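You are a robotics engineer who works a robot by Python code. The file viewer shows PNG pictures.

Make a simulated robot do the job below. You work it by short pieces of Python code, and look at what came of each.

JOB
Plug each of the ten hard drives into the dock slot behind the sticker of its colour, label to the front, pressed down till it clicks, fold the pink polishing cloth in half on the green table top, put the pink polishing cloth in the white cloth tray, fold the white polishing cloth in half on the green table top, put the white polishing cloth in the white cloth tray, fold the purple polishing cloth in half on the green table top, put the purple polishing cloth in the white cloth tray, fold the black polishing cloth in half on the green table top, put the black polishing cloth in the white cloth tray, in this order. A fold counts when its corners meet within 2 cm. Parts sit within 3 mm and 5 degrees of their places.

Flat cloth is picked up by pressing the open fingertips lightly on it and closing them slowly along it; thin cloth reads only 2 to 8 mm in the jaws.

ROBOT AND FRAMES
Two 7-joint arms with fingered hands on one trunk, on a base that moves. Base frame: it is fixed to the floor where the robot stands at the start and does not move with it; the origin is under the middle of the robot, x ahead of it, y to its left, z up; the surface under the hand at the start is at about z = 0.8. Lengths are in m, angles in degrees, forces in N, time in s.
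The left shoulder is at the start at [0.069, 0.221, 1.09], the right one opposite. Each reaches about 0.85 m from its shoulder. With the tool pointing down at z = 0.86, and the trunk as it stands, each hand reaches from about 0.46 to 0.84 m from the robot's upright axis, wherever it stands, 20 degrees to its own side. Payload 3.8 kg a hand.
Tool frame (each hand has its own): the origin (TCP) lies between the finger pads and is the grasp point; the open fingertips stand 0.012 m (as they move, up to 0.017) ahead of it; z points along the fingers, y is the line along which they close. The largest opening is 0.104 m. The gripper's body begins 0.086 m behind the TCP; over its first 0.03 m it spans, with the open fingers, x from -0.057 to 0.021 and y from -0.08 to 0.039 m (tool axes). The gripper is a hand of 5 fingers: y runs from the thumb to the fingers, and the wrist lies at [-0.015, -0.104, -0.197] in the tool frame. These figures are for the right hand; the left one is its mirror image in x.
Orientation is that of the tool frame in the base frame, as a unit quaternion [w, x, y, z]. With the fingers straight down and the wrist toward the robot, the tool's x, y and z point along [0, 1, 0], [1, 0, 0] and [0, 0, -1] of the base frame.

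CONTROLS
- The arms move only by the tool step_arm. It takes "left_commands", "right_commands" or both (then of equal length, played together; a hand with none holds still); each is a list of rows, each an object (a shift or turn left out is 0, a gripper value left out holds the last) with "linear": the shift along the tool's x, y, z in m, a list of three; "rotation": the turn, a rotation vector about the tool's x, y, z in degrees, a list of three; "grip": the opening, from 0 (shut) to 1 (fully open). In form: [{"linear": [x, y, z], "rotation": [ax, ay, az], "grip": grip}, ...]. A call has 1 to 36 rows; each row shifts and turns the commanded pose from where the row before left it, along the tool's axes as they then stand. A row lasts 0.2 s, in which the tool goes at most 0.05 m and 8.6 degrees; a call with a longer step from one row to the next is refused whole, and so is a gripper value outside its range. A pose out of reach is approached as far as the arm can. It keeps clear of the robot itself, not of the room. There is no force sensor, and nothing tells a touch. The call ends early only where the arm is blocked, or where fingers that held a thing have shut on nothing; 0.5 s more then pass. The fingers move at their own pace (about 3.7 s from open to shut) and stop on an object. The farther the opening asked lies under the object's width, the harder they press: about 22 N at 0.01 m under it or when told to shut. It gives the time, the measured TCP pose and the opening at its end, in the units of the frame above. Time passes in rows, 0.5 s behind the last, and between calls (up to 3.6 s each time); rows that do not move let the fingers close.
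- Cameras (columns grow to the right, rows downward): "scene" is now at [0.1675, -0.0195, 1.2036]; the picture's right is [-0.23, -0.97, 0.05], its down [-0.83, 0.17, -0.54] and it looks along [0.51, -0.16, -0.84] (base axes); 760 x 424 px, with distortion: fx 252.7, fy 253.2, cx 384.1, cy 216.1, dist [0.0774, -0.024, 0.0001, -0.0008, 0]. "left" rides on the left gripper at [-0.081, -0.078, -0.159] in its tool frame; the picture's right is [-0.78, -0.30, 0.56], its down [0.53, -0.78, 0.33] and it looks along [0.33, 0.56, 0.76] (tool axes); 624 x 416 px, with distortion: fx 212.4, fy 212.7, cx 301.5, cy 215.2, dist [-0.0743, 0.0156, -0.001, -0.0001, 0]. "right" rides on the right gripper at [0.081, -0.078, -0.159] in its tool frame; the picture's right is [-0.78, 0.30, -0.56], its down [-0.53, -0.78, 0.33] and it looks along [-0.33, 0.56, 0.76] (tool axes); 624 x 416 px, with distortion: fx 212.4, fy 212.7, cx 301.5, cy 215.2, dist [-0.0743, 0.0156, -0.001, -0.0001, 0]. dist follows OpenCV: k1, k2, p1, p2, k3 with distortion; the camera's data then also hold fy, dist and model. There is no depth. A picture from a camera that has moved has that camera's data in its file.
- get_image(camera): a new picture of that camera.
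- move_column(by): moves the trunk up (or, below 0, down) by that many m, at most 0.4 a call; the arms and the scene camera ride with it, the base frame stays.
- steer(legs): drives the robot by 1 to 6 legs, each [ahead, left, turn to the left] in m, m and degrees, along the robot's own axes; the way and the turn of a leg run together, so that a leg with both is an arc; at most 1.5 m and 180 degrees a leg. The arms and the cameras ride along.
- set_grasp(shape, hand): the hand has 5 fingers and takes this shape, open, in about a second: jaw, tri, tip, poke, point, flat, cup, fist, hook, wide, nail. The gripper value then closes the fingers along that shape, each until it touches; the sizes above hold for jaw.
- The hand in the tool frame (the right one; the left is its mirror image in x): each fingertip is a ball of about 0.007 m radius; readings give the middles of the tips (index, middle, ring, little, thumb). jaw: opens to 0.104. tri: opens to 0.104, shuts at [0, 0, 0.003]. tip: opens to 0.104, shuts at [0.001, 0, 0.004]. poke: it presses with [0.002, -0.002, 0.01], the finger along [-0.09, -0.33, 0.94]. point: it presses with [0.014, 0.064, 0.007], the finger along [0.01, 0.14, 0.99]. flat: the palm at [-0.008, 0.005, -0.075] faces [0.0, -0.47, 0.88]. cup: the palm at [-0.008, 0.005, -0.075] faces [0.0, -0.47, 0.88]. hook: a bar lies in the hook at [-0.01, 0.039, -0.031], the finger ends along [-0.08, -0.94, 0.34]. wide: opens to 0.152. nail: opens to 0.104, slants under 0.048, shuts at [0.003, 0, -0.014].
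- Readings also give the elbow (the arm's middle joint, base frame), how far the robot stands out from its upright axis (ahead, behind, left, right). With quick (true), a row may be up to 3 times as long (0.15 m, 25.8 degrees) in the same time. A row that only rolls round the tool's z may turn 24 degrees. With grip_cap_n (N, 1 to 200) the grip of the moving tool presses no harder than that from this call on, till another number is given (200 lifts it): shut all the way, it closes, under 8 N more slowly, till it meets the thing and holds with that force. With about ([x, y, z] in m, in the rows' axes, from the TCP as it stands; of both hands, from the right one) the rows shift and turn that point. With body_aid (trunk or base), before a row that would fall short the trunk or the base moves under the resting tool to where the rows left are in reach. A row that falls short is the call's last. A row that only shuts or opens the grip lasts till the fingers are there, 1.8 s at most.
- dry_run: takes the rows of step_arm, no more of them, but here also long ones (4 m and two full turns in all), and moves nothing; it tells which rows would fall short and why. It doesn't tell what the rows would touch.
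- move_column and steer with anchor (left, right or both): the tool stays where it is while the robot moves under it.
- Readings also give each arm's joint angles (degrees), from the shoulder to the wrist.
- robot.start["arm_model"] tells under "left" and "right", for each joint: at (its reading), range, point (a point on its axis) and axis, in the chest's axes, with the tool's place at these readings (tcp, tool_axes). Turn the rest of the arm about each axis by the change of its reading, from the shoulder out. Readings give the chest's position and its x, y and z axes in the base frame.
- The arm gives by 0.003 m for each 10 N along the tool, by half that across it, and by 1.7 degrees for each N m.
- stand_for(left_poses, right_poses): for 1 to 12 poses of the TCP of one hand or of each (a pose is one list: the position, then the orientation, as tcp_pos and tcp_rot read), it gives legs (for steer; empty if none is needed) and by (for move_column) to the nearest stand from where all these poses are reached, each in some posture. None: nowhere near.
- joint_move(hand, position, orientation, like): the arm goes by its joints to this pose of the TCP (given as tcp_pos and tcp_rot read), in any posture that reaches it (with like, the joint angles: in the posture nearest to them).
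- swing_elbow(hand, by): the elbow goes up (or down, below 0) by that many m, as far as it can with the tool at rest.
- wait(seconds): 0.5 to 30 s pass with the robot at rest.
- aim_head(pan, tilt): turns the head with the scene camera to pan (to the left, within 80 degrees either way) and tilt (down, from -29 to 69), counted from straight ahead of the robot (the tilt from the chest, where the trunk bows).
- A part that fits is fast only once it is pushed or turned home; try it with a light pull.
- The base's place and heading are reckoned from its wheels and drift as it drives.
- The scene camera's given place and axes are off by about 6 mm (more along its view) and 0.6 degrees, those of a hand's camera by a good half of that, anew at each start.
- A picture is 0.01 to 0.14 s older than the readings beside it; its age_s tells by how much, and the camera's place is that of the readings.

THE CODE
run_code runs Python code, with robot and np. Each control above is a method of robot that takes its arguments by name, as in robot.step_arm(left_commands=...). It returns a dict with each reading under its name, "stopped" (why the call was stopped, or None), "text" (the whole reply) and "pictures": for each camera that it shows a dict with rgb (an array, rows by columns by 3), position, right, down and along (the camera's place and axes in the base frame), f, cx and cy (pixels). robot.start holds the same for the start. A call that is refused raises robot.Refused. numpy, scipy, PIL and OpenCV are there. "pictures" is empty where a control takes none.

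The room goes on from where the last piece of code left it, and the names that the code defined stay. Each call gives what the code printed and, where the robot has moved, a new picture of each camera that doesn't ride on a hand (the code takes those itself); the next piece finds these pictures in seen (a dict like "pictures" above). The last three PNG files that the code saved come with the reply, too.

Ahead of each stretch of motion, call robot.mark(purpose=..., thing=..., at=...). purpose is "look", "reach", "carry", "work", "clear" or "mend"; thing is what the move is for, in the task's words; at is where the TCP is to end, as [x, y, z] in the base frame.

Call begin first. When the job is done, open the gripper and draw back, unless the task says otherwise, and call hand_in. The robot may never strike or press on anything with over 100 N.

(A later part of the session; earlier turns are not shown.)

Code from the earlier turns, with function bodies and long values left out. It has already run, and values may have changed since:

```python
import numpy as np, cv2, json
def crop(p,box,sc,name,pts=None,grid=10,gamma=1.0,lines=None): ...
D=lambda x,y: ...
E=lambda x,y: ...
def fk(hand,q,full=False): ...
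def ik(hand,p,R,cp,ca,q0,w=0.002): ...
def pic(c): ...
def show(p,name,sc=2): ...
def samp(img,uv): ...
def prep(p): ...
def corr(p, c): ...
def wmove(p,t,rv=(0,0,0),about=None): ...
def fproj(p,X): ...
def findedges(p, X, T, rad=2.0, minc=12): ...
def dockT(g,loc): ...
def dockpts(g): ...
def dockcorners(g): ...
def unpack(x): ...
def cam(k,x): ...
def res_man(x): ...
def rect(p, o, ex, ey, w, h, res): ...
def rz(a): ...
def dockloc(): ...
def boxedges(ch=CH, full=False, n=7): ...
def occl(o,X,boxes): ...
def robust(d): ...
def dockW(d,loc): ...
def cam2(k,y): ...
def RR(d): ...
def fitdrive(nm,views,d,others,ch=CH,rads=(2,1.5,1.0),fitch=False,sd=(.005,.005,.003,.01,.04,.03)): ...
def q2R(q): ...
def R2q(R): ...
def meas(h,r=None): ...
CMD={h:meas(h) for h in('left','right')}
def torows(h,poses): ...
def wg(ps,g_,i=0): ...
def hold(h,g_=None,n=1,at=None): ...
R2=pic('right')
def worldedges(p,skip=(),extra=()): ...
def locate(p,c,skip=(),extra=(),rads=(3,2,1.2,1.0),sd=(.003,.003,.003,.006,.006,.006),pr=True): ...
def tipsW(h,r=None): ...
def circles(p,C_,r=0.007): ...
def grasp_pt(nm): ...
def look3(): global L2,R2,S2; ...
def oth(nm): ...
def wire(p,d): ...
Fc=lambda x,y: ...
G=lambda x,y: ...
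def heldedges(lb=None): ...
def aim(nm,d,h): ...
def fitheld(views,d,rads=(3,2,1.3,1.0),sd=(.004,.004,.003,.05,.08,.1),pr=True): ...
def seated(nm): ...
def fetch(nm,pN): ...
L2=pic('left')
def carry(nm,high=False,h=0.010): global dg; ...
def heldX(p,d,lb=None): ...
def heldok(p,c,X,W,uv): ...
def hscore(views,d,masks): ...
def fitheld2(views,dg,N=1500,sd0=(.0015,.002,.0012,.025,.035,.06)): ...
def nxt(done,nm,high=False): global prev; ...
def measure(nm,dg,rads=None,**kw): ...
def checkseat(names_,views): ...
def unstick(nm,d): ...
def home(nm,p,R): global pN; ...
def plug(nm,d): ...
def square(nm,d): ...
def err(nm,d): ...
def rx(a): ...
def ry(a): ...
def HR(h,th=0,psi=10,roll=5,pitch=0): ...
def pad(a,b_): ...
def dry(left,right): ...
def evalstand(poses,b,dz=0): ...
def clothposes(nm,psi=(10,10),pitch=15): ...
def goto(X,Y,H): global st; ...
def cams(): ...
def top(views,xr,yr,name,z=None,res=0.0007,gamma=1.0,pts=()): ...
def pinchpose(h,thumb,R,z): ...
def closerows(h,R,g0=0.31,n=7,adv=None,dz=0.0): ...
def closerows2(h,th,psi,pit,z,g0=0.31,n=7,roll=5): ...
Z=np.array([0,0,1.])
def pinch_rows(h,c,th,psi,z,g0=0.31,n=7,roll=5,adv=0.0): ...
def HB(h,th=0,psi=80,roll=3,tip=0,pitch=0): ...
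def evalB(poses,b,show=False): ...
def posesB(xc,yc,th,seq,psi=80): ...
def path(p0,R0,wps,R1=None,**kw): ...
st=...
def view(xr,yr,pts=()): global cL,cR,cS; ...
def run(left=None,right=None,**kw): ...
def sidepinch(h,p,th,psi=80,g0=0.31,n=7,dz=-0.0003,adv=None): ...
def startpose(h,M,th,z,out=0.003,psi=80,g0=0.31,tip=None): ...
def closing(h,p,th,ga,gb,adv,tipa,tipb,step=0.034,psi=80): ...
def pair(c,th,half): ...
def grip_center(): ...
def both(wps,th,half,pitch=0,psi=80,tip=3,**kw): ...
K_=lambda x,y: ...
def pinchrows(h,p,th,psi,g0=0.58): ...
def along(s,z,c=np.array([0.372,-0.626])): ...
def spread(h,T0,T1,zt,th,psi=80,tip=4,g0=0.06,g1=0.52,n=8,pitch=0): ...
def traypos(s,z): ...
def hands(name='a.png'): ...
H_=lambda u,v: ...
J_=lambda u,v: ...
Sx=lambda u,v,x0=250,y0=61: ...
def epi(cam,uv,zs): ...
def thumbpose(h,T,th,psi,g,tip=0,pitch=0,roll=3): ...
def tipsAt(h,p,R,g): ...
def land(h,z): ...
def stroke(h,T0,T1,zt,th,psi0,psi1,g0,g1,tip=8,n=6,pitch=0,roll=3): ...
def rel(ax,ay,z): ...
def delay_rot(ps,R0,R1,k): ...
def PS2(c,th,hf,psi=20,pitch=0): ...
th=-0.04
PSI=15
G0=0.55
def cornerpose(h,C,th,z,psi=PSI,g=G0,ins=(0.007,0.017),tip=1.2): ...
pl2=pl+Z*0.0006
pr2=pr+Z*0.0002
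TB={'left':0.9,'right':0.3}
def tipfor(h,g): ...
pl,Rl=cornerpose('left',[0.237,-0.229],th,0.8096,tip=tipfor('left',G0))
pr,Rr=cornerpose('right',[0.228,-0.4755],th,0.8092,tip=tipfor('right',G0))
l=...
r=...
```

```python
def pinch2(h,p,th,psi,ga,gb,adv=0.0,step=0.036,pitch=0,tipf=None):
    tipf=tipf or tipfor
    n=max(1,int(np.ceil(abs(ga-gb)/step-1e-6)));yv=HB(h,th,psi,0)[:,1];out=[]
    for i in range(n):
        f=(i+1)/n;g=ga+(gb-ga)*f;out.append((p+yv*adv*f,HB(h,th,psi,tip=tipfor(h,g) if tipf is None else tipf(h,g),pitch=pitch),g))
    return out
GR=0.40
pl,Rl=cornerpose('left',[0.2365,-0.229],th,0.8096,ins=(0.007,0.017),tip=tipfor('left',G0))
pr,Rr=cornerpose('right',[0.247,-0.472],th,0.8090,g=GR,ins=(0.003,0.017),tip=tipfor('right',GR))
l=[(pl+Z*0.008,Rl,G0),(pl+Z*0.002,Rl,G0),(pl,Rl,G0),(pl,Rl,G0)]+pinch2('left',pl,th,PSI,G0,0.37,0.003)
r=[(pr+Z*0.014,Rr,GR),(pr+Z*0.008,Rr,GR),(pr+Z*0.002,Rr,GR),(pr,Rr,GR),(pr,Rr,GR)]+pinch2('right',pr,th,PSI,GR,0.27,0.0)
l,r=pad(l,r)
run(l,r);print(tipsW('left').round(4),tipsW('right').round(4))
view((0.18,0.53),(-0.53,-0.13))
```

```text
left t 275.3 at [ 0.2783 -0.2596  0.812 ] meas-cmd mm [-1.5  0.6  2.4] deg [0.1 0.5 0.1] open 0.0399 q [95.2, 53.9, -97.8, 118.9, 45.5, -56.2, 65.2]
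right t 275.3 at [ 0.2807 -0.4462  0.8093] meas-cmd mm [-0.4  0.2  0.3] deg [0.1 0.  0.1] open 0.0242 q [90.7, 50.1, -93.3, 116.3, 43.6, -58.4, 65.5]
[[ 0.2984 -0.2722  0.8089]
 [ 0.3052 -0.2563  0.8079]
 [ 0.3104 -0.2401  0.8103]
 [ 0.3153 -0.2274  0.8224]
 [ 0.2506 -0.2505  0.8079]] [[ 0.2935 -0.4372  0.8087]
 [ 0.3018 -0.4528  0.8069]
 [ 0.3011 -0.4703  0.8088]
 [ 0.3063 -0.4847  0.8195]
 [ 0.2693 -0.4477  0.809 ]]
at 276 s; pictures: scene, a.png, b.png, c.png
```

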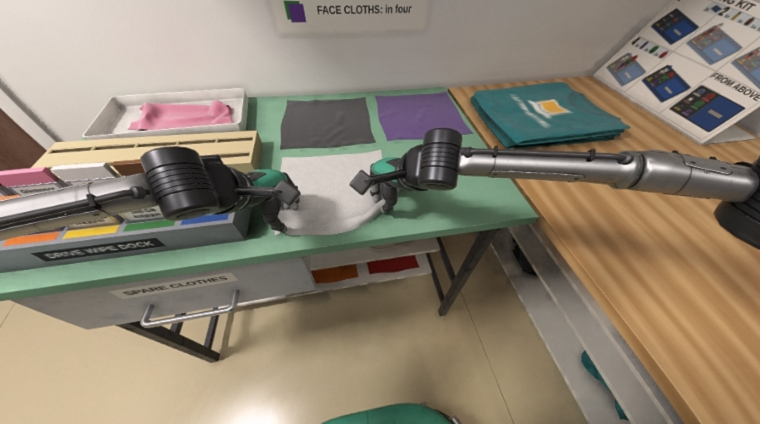

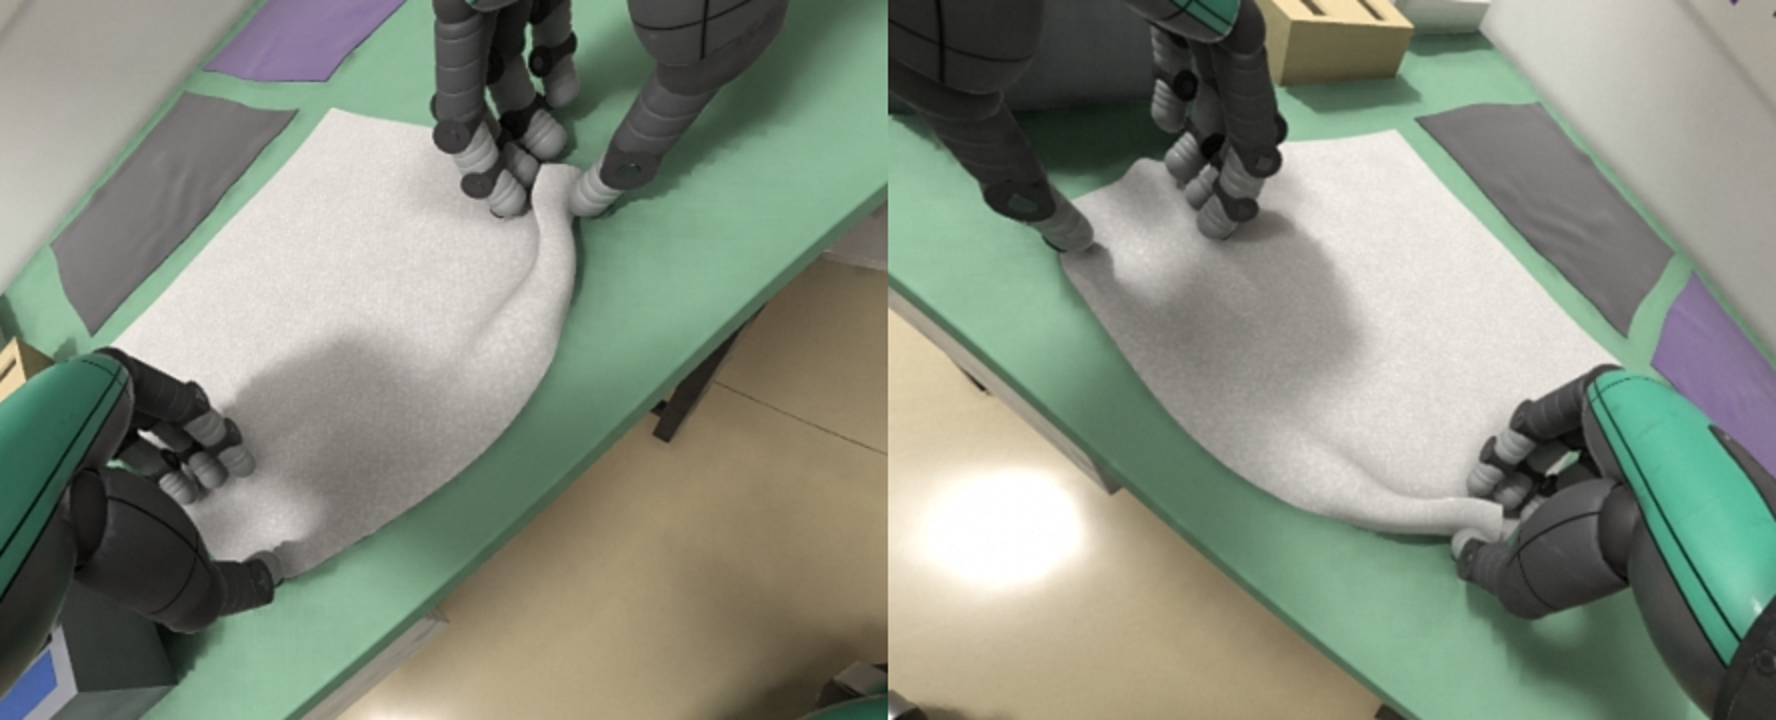

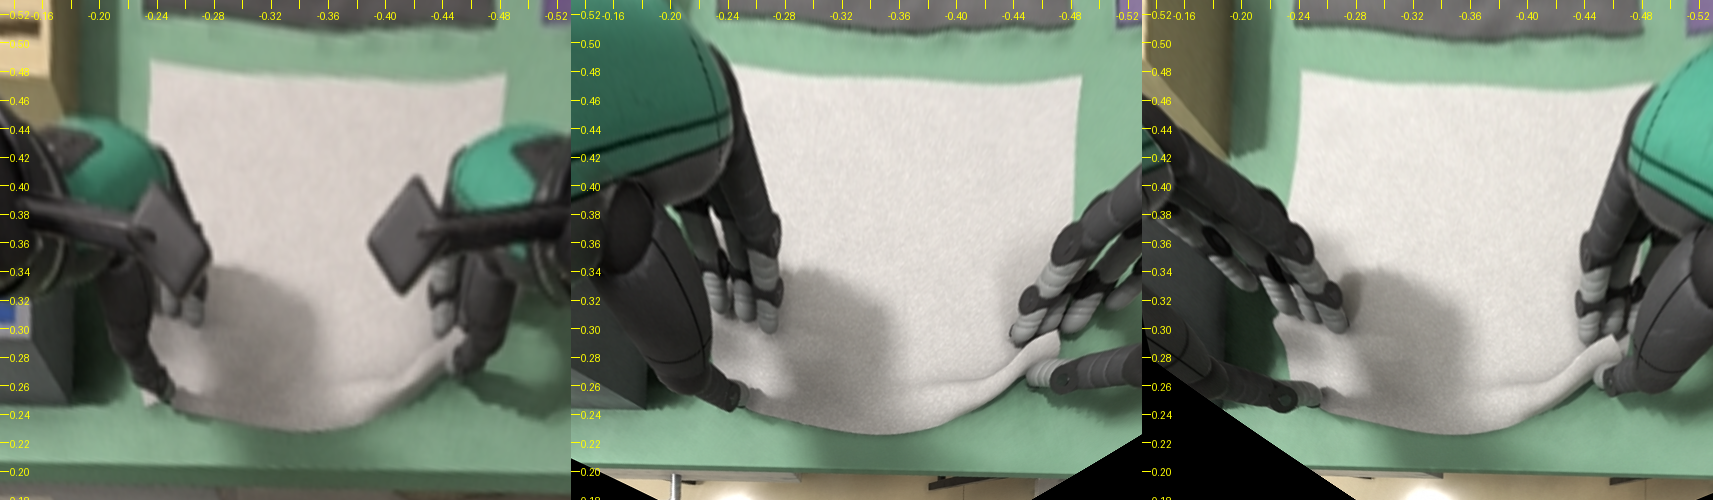

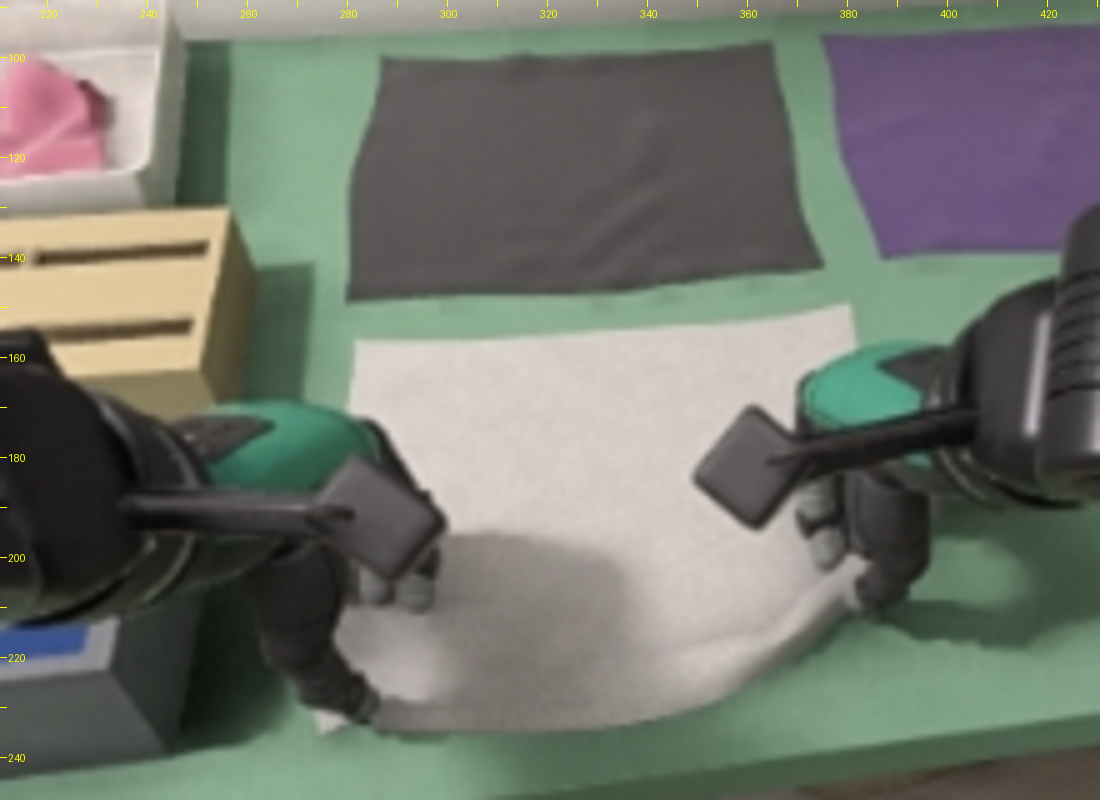

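```python
l=pinch2('left',CMD['left'][0]+Z*0.0003,th,PSI,0.37,0.0,0.002,step=0.04);l+=hold('left',0.0,2,at=l[-1][:2])
r=pinch2('right',CMD['right'][0],th,PSI,0.27,0.0,0.0,step=0.04);r+=hold('right',0.0,2,at=r[-1][:2])
l,r=pad(l,r)
run(l,r);print(tipsW('left').round(4),tipsW('right').round(4))
view((0.18,0.53),(-0.53,-0.13))
```

```text
left t 279.0 at [ 0.2827 -0.2608  0.8132] meas-cmd mm [1.  0.  3.3] deg [-0.  -0.3  0. ] open 0.0011 q [93.3, 55.2, -97.5, 120.8, 38.1, -54.5, 68.9]
right t 279.0 at [ 0.2812 -0.4464  0.8091] meas-cmd mm [ 0.1 -0.   0.1] deg [-0.   0.1  0.1] open 0.0044 q [89.2, 51.4, -93.3, 118.5, 37.4, -57.3, 68.6]
[[ 0.2908 -0.2655  0.8106]
 [ 0.2903 -0.251   0.8116]
 [ 0.2923 -0.2342  0.8115]
 [ 0.2975 -0.2208  0.823 ]
 [ 0.2852 -0.2584  0.8155]] [[ 0.2906 -0.4366  0.807 ]
 [ 0.2931 -0.455   0.807 ]
 [ 0.2924 -0.4716  0.8086]
 [ 0.2964 -0.4879  0.8209]
 [ 0.2811 -0.445   0.8085]]
at 279 s; pictures: scene, a.png, b.png, c.png
```

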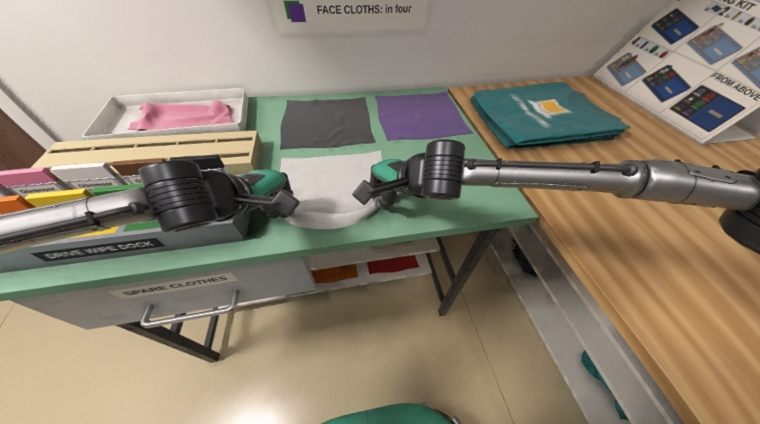

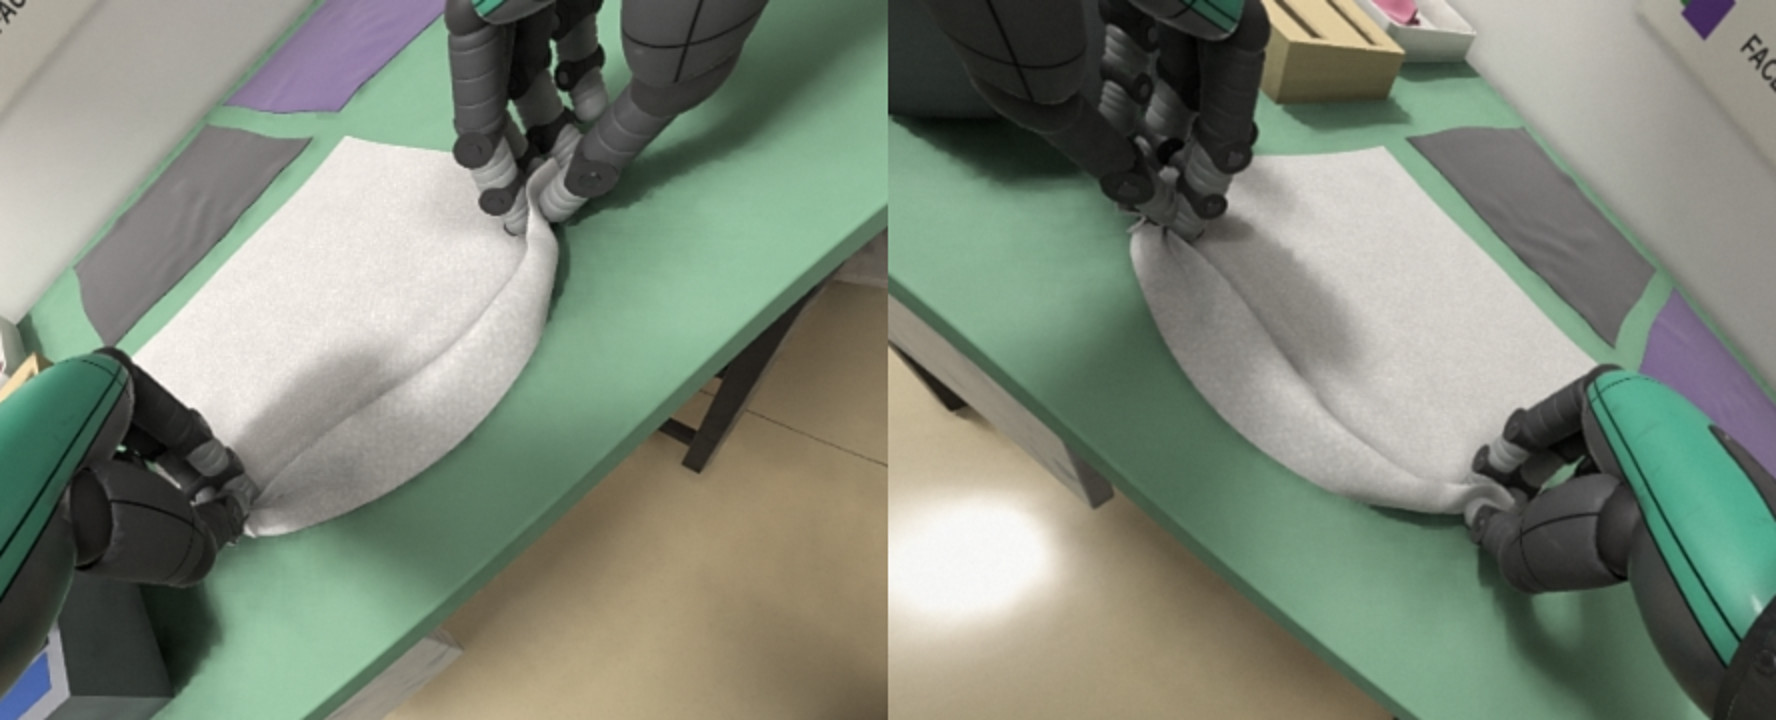

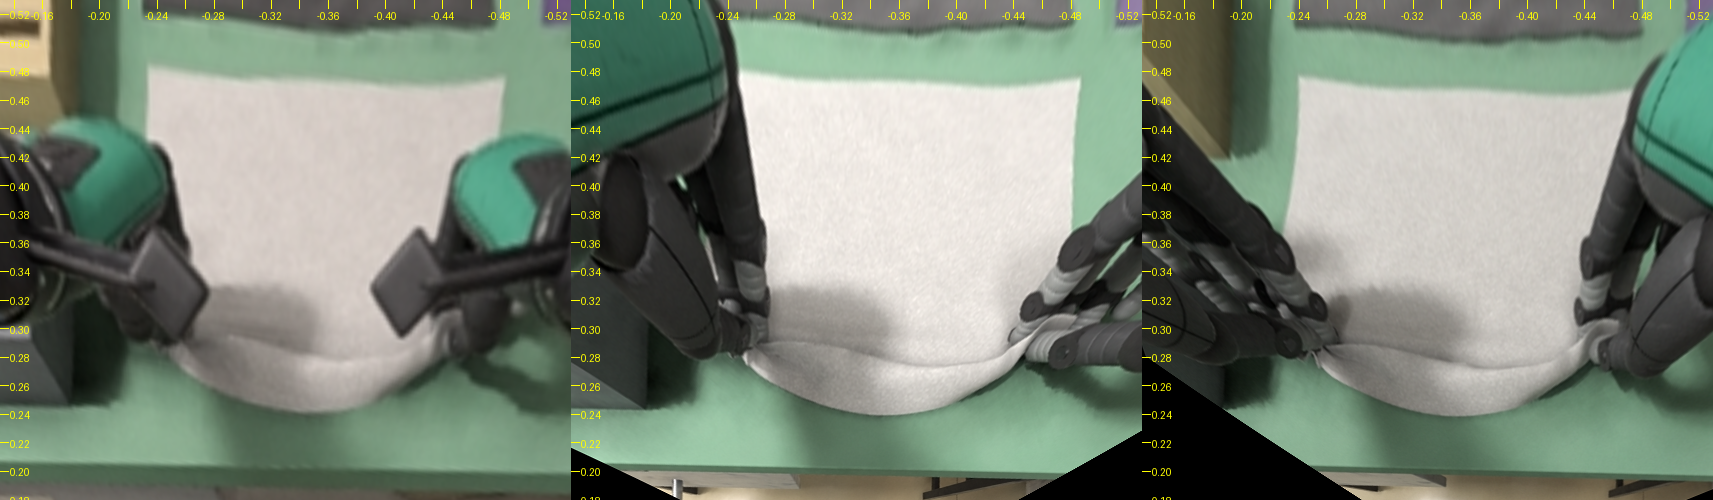

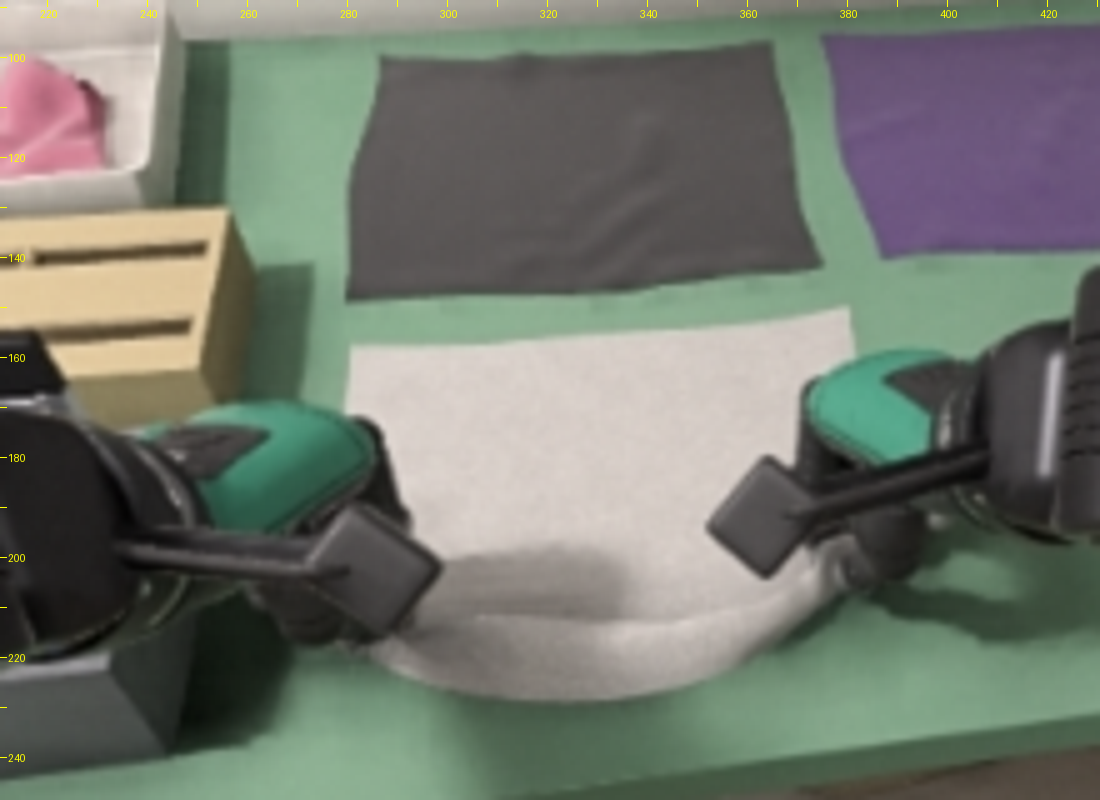

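```python
crop(R2,(95,55,185,145),11,'a.png',gamma=0.8)
crop(L2,(260,205,350,295),11,'c.png',gamma=0.8)
print(st['left_fingertips'],st['right_fingertips'])
```

```text
[[-0.0019, 0.0087, 0.0038], [0.0117, 0.0041, 0.0015], [0.0283, 0.0011, 0.0004], [0.0421, 0.0035, -0.0116], [0.0029, 0.002, -0.0022]] [[0.0073, 0.011, 0.0038], [-0.0112, 0.0094, 0.0027], [-0.0271, 0.0052, -0.0003], [-0.0432, 0.007, -0.0133], [0.0014, 0.0001, 0.0007]]
at 279 s; pictures: a.png, c.png
```

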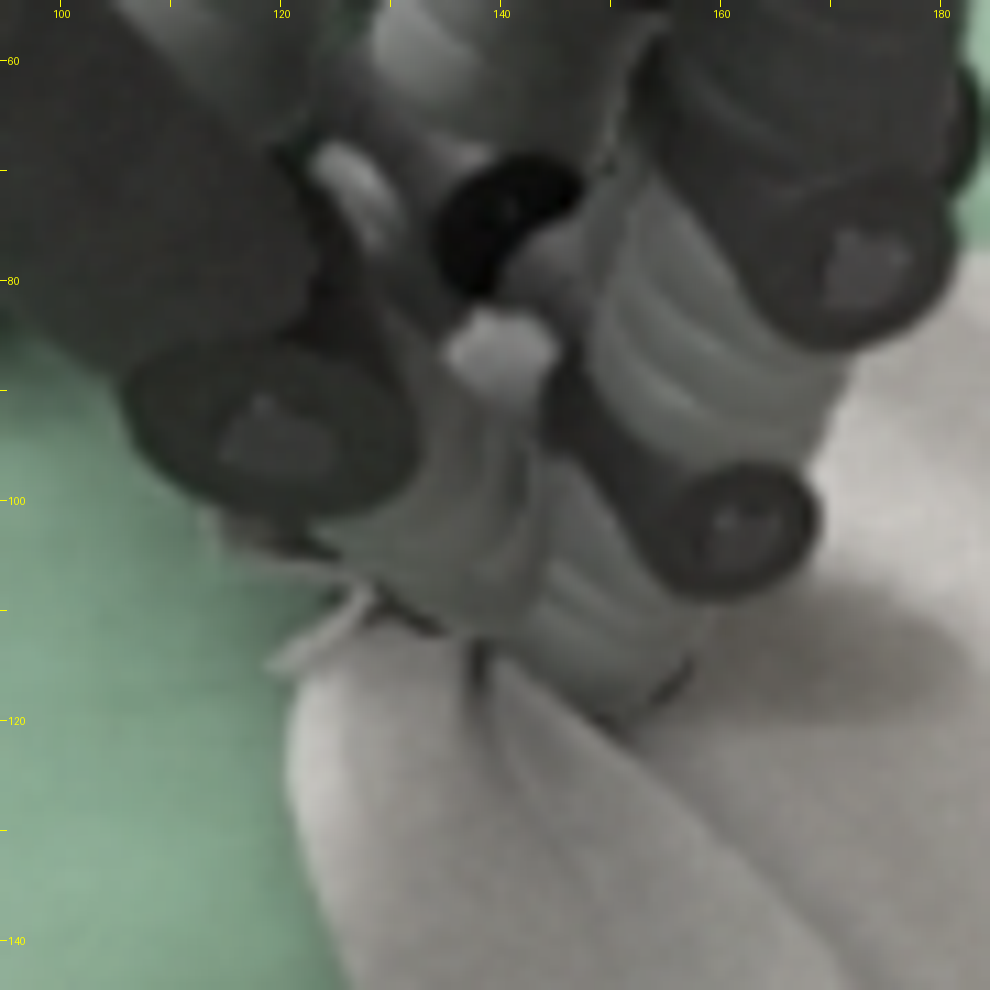

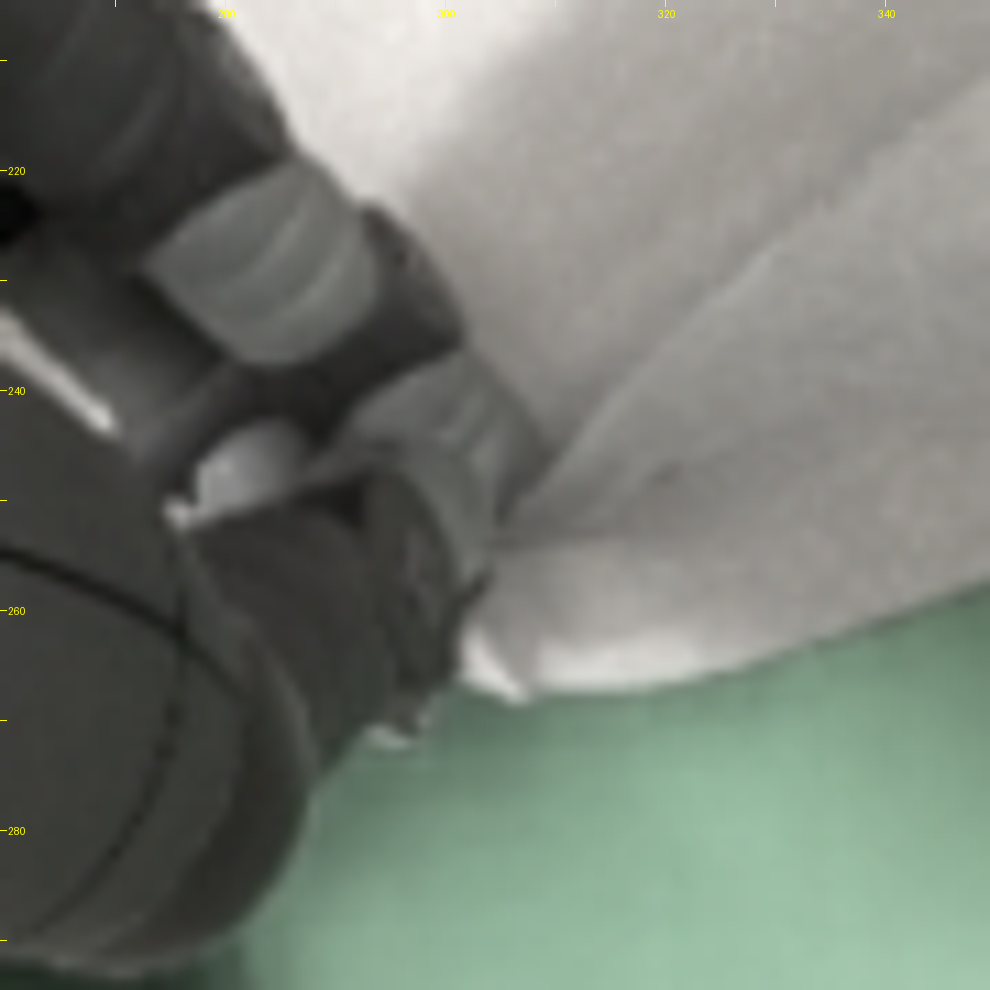

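```python
c0,half=grip_center();print(c0,half)
W=both([c0+[0.003,-0.004,0.045]],th,half+0.001,psi=PSI,tip=5,v=0.08,a=0.3)
robot.mark(purpose='work',thing='white polishing cloth',at=W['left'][-1][0].tolist())
run(**W);print(st['left_fingertips'],st['right_fingertips'])
view((0.18,0.53),(-0.53,-0.13))
```

```text
[ 0.28139822 -0.35359524  0.80945   ] 0.09278563425004924
left t 280.7 at [ 0.2891 -0.2639  0.8549] meas-cmd mm [ 1.  -0.   0.4] deg [-0.  -0.2 -0. ] open 0.0006 q [97.7, 54.4, -94.0, 120.0, 48.7, -58.4, 63.3]
right t 280.7 at [ 0.2809 -0.4514  0.8538] meas-cmd mm [ 0.3 -0.1 -0.7] deg [-0.  -0.1 -0. ] open 0.0043 q [93.6, 52.6, -89.7, 119.9, 47.0, -61.5, 63.7]
[[-0.0069, 0.006, 0.005], [0.0111, 0.004, 0.0034], [0.0278, 0.0043, 0.0012], [0.043, 0.005, -0.0123], [0.001, 0.0011, -0.0002]] [[0.0073, 0.011, 0.0038], [-0.0108, 0.0084, 0.0025], [-0.0271, 0.0052, -0.0003], [-0.0432, 0.007, -0.0133], [0.0014, 0.0001, 0.0007]]
at 281 s; pictures: scene, a.png, b.png, c.png
```

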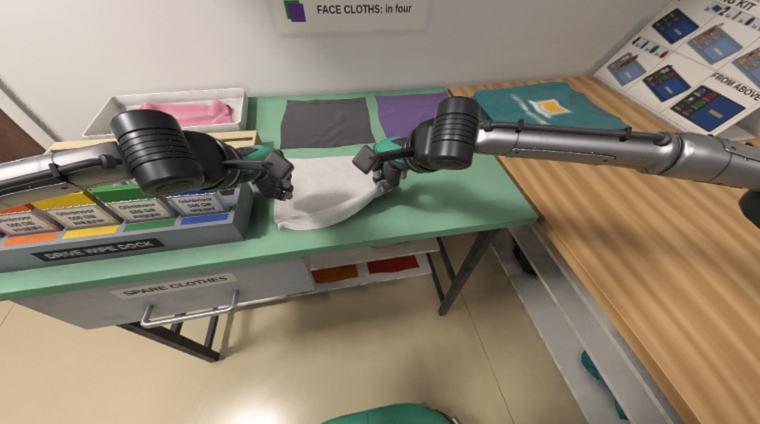

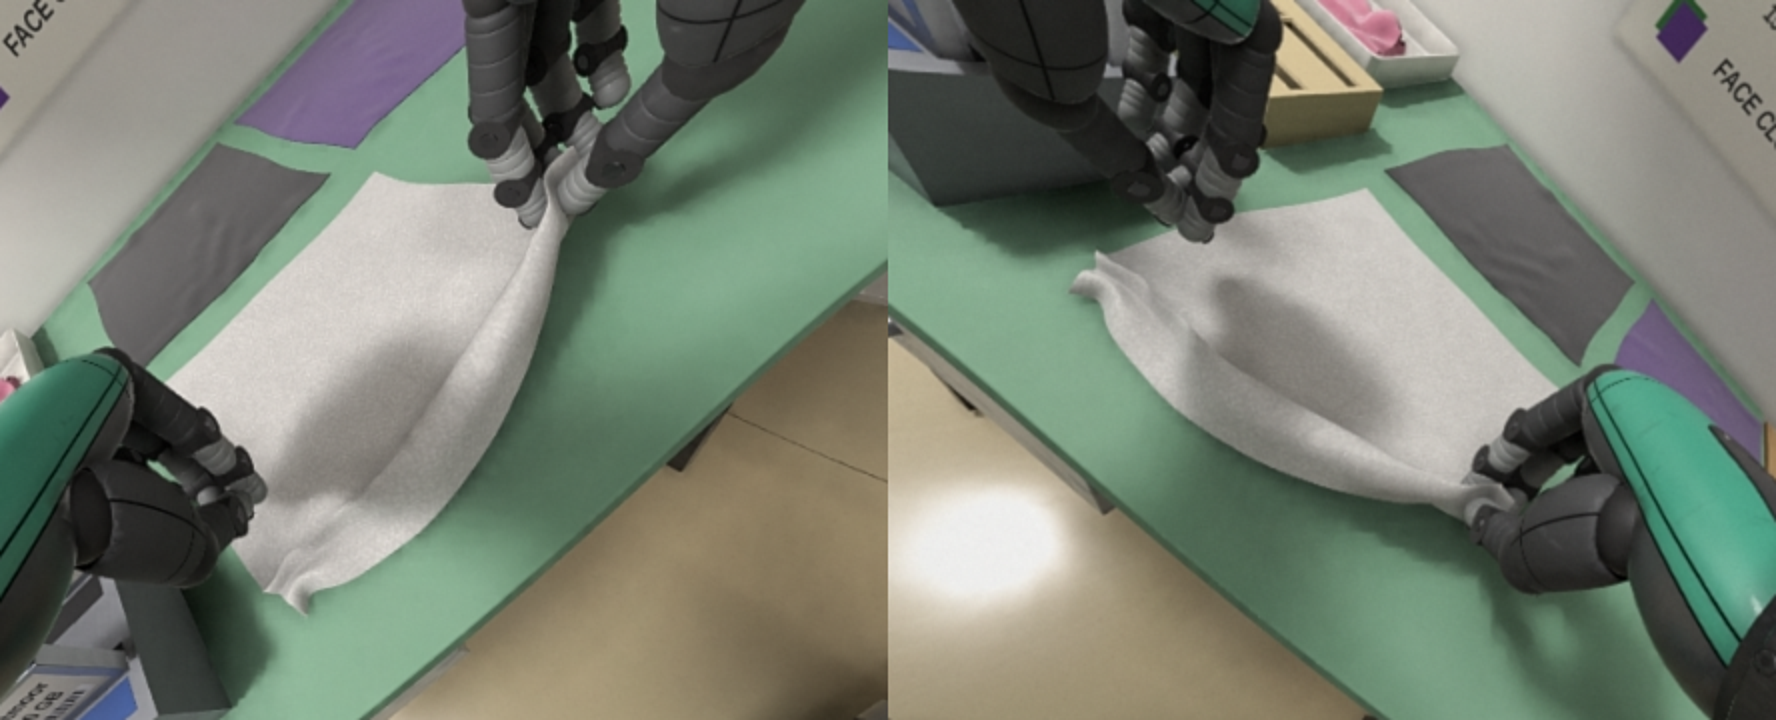

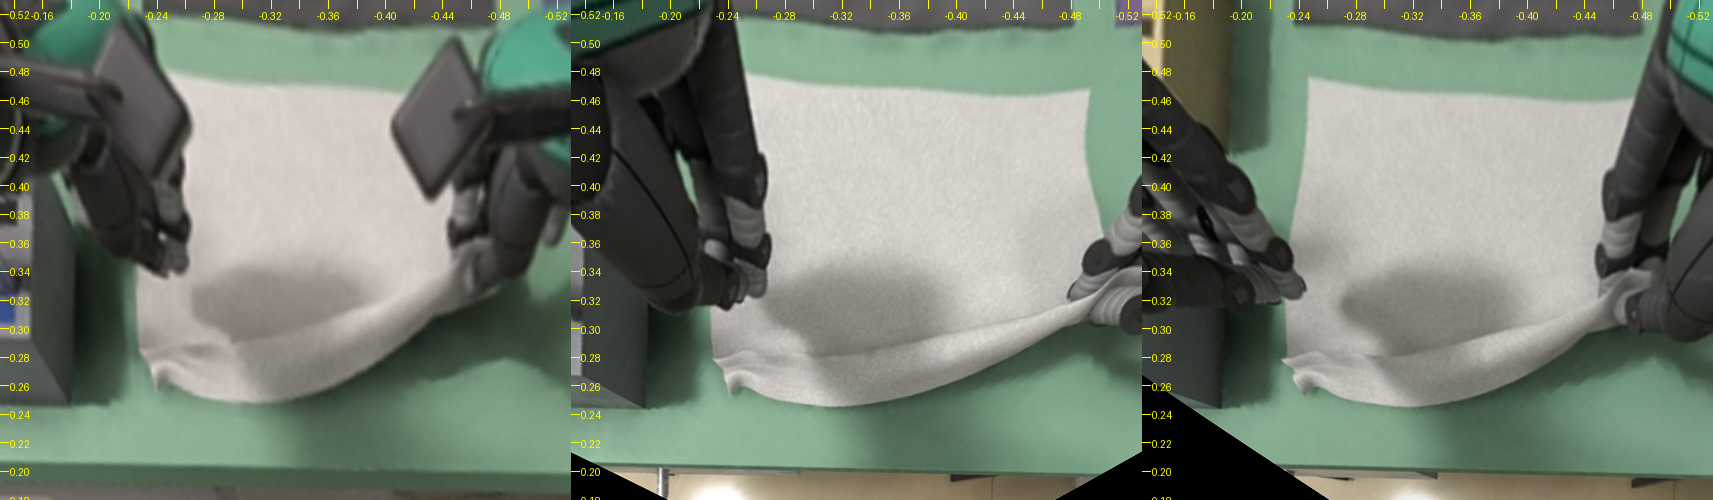

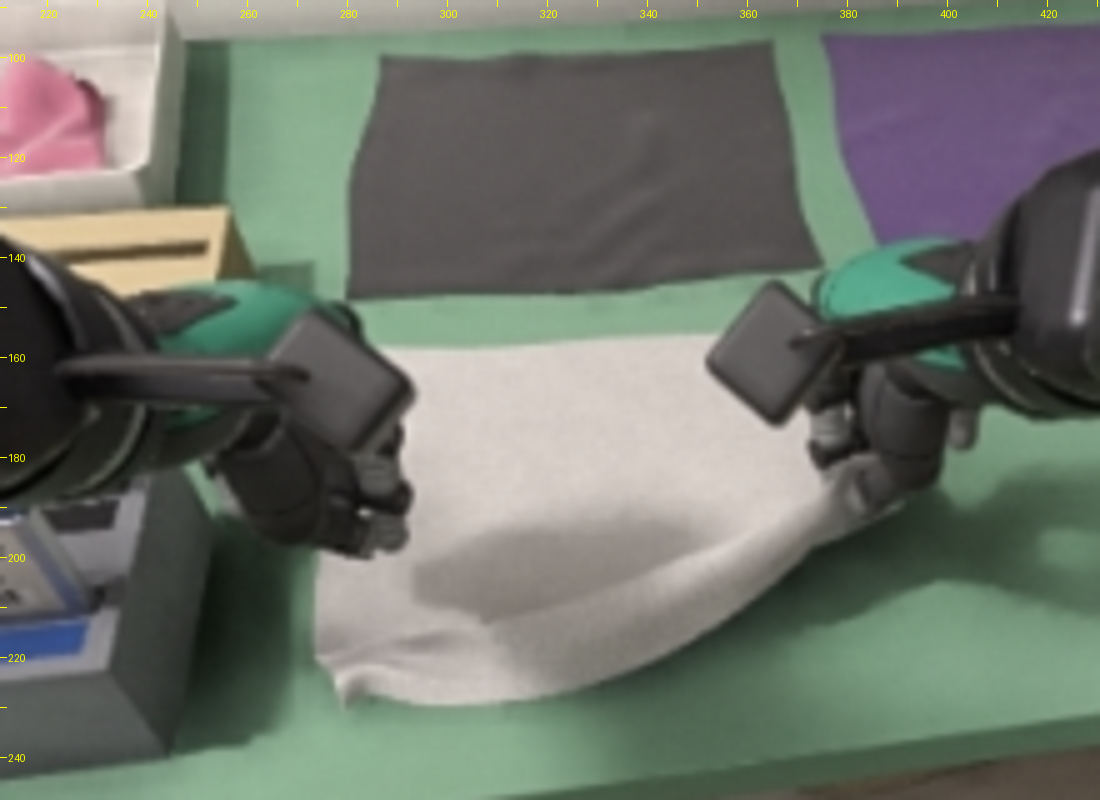

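```python
def tipB(h,g): return min(4.5,np.degrees(0.002/(g*0.104+0.0155))+0.7*TB[h])
GL=0.40
pl,Rl=cornerpose('left',[0.252,-0.238],th,0.8100,g=GL,ins=(-0.007,0.018),tip=tipB('left',GL))
print(tipsAt('left',pl,Rl,GL).round(4))
l=[(CMD['left'][0]*0.6+(pl+Z*0.04)*0.4,CMD['left'][1],GL),(pl+Z*0.032,Rl,GL),(pl+Z*0.032,Rl,GL),(pl+Z*0.016,Rl,GL),(pl+Z*0.004,Rl,GL),(pl,Rl,GL),(pl,Rl,GL)]
l+=pinch2('left',pl,th,PSI,GL,0.16,0.008,tipf=tipB)
robot.mark(purpose='mend',thing='white polishing cloth',at=pl.tolist())
run(l,None);print(tipsW('left').round(4))
look3();cS,cL,cR=cams()
crop(R2,(70,70,190,190),8,'a.png',gamma=1.0)
crop(L2,(250,195,370,315),8,'c.png',gamma=1.0)
```

```text
[[ 0.2962 -0.2808  0.8076]
 [ 0.3013 -0.2646  0.8067]
 [ 0.3063 -0.2482  0.8088]
 [ 0.3123 -0.2337  0.8211]
 [ 0.2435 -0.2581  0.8057]]
left t 284.0 at [ 0.2787 -0.2684  0.8095] meas-cmd mm [ 0.1  0.4 -0.5] deg [-0.2  0.2  0. ] open 0.0139 q [94.1, 53.0, -97.4, 119.3, 42.7, -56.3, 67.4]
[[ 0.2879 -0.2775  0.8076]
 [ 0.2934 -0.2616  0.8066]
 [ 0.2969 -0.2443  0.8081]
 [ 0.3019 -0.2321  0.8196]
 [ 0.2714 -0.2672  0.8088]]
at 284 s; pictures: scene, a.png, c.png
```

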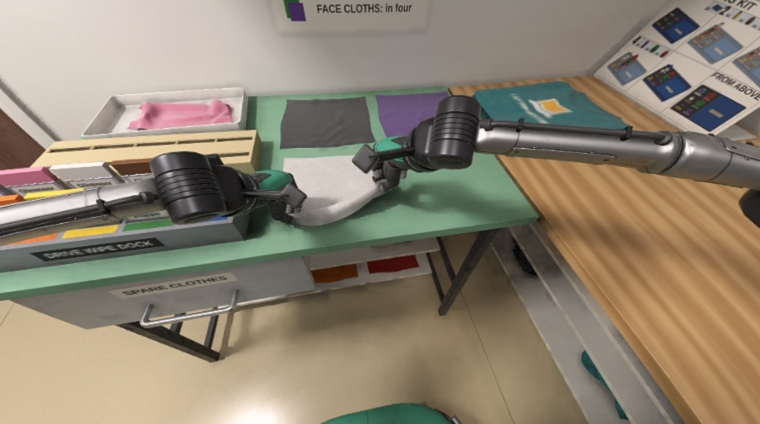

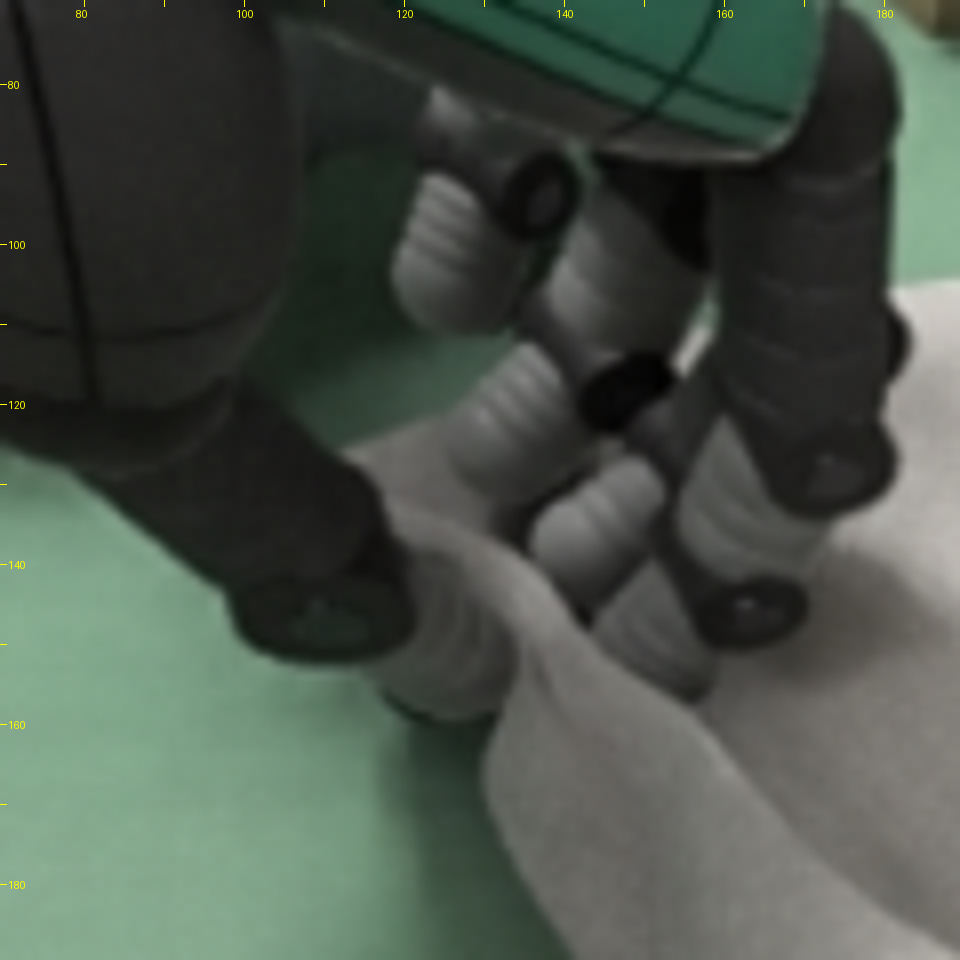

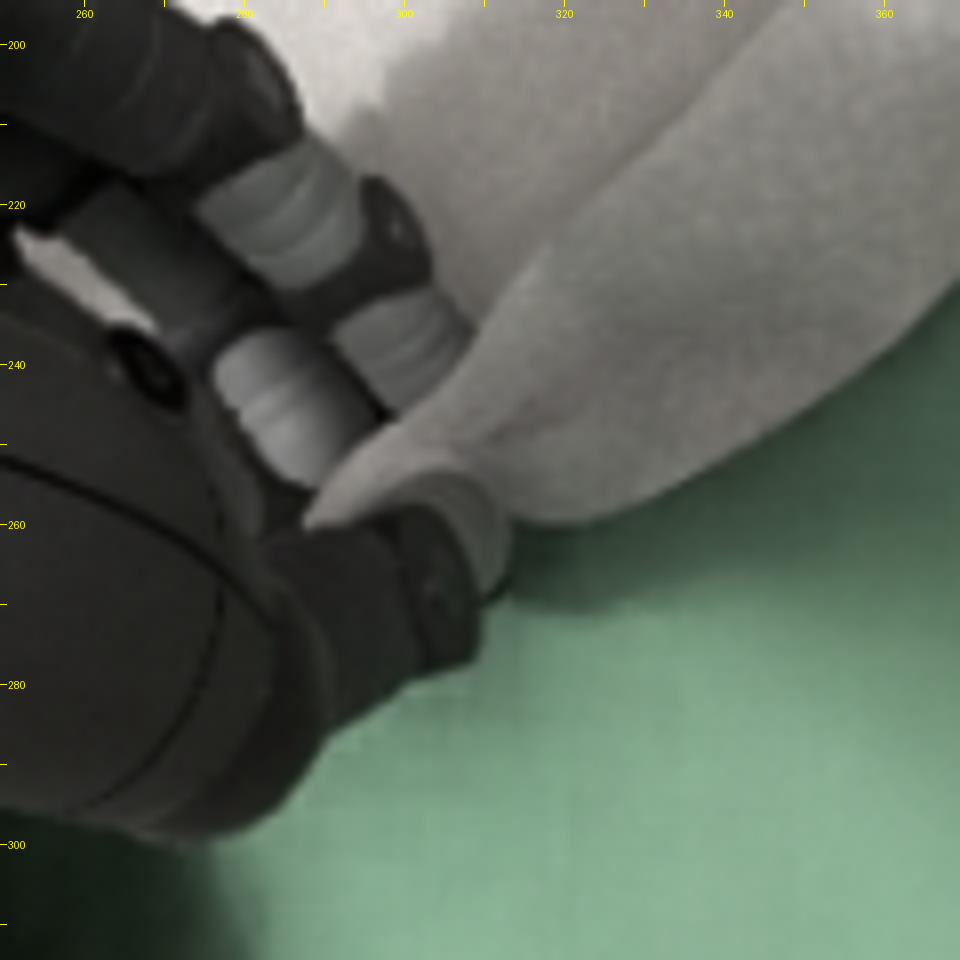

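```python
l=pinch2('left',CMD['left'][0],th,PSI,0.16,0.0,0.0,step=0.055,tipf=tipB);l+=hold('left',0.0,2,at=l[-1][:2])
l+=path(*l[-1][:2],[[0.286,-0.2665,0.8545]],HB('left',th,PSI,tip=5),n=4)
run(l,None);print(st['left_fingertips'])
view((0.18,0.53),(-0.53,-0.13))
```

```text
left t 286.7 at [ 0.2869 -0.266   0.8544] meas-cmd mm [ 0.9  0.5 -0.1] deg [-0. -0. -0.] open 0.0034 q [98.9, 54.1, -95.3, 120.2, 48.8, -58.3, 64.2]
[[-0.0067, 0.0096, 0.0042], [0.0103, 0.0077, 0.0026], [0.0277, 0.0041, 0.0004], [0.0419, 0.0057, -0.0118], [-0.0006, -0.0028, 0.0011]]
at 287 s; pictures: scene, a.png, b.png, c.png
```

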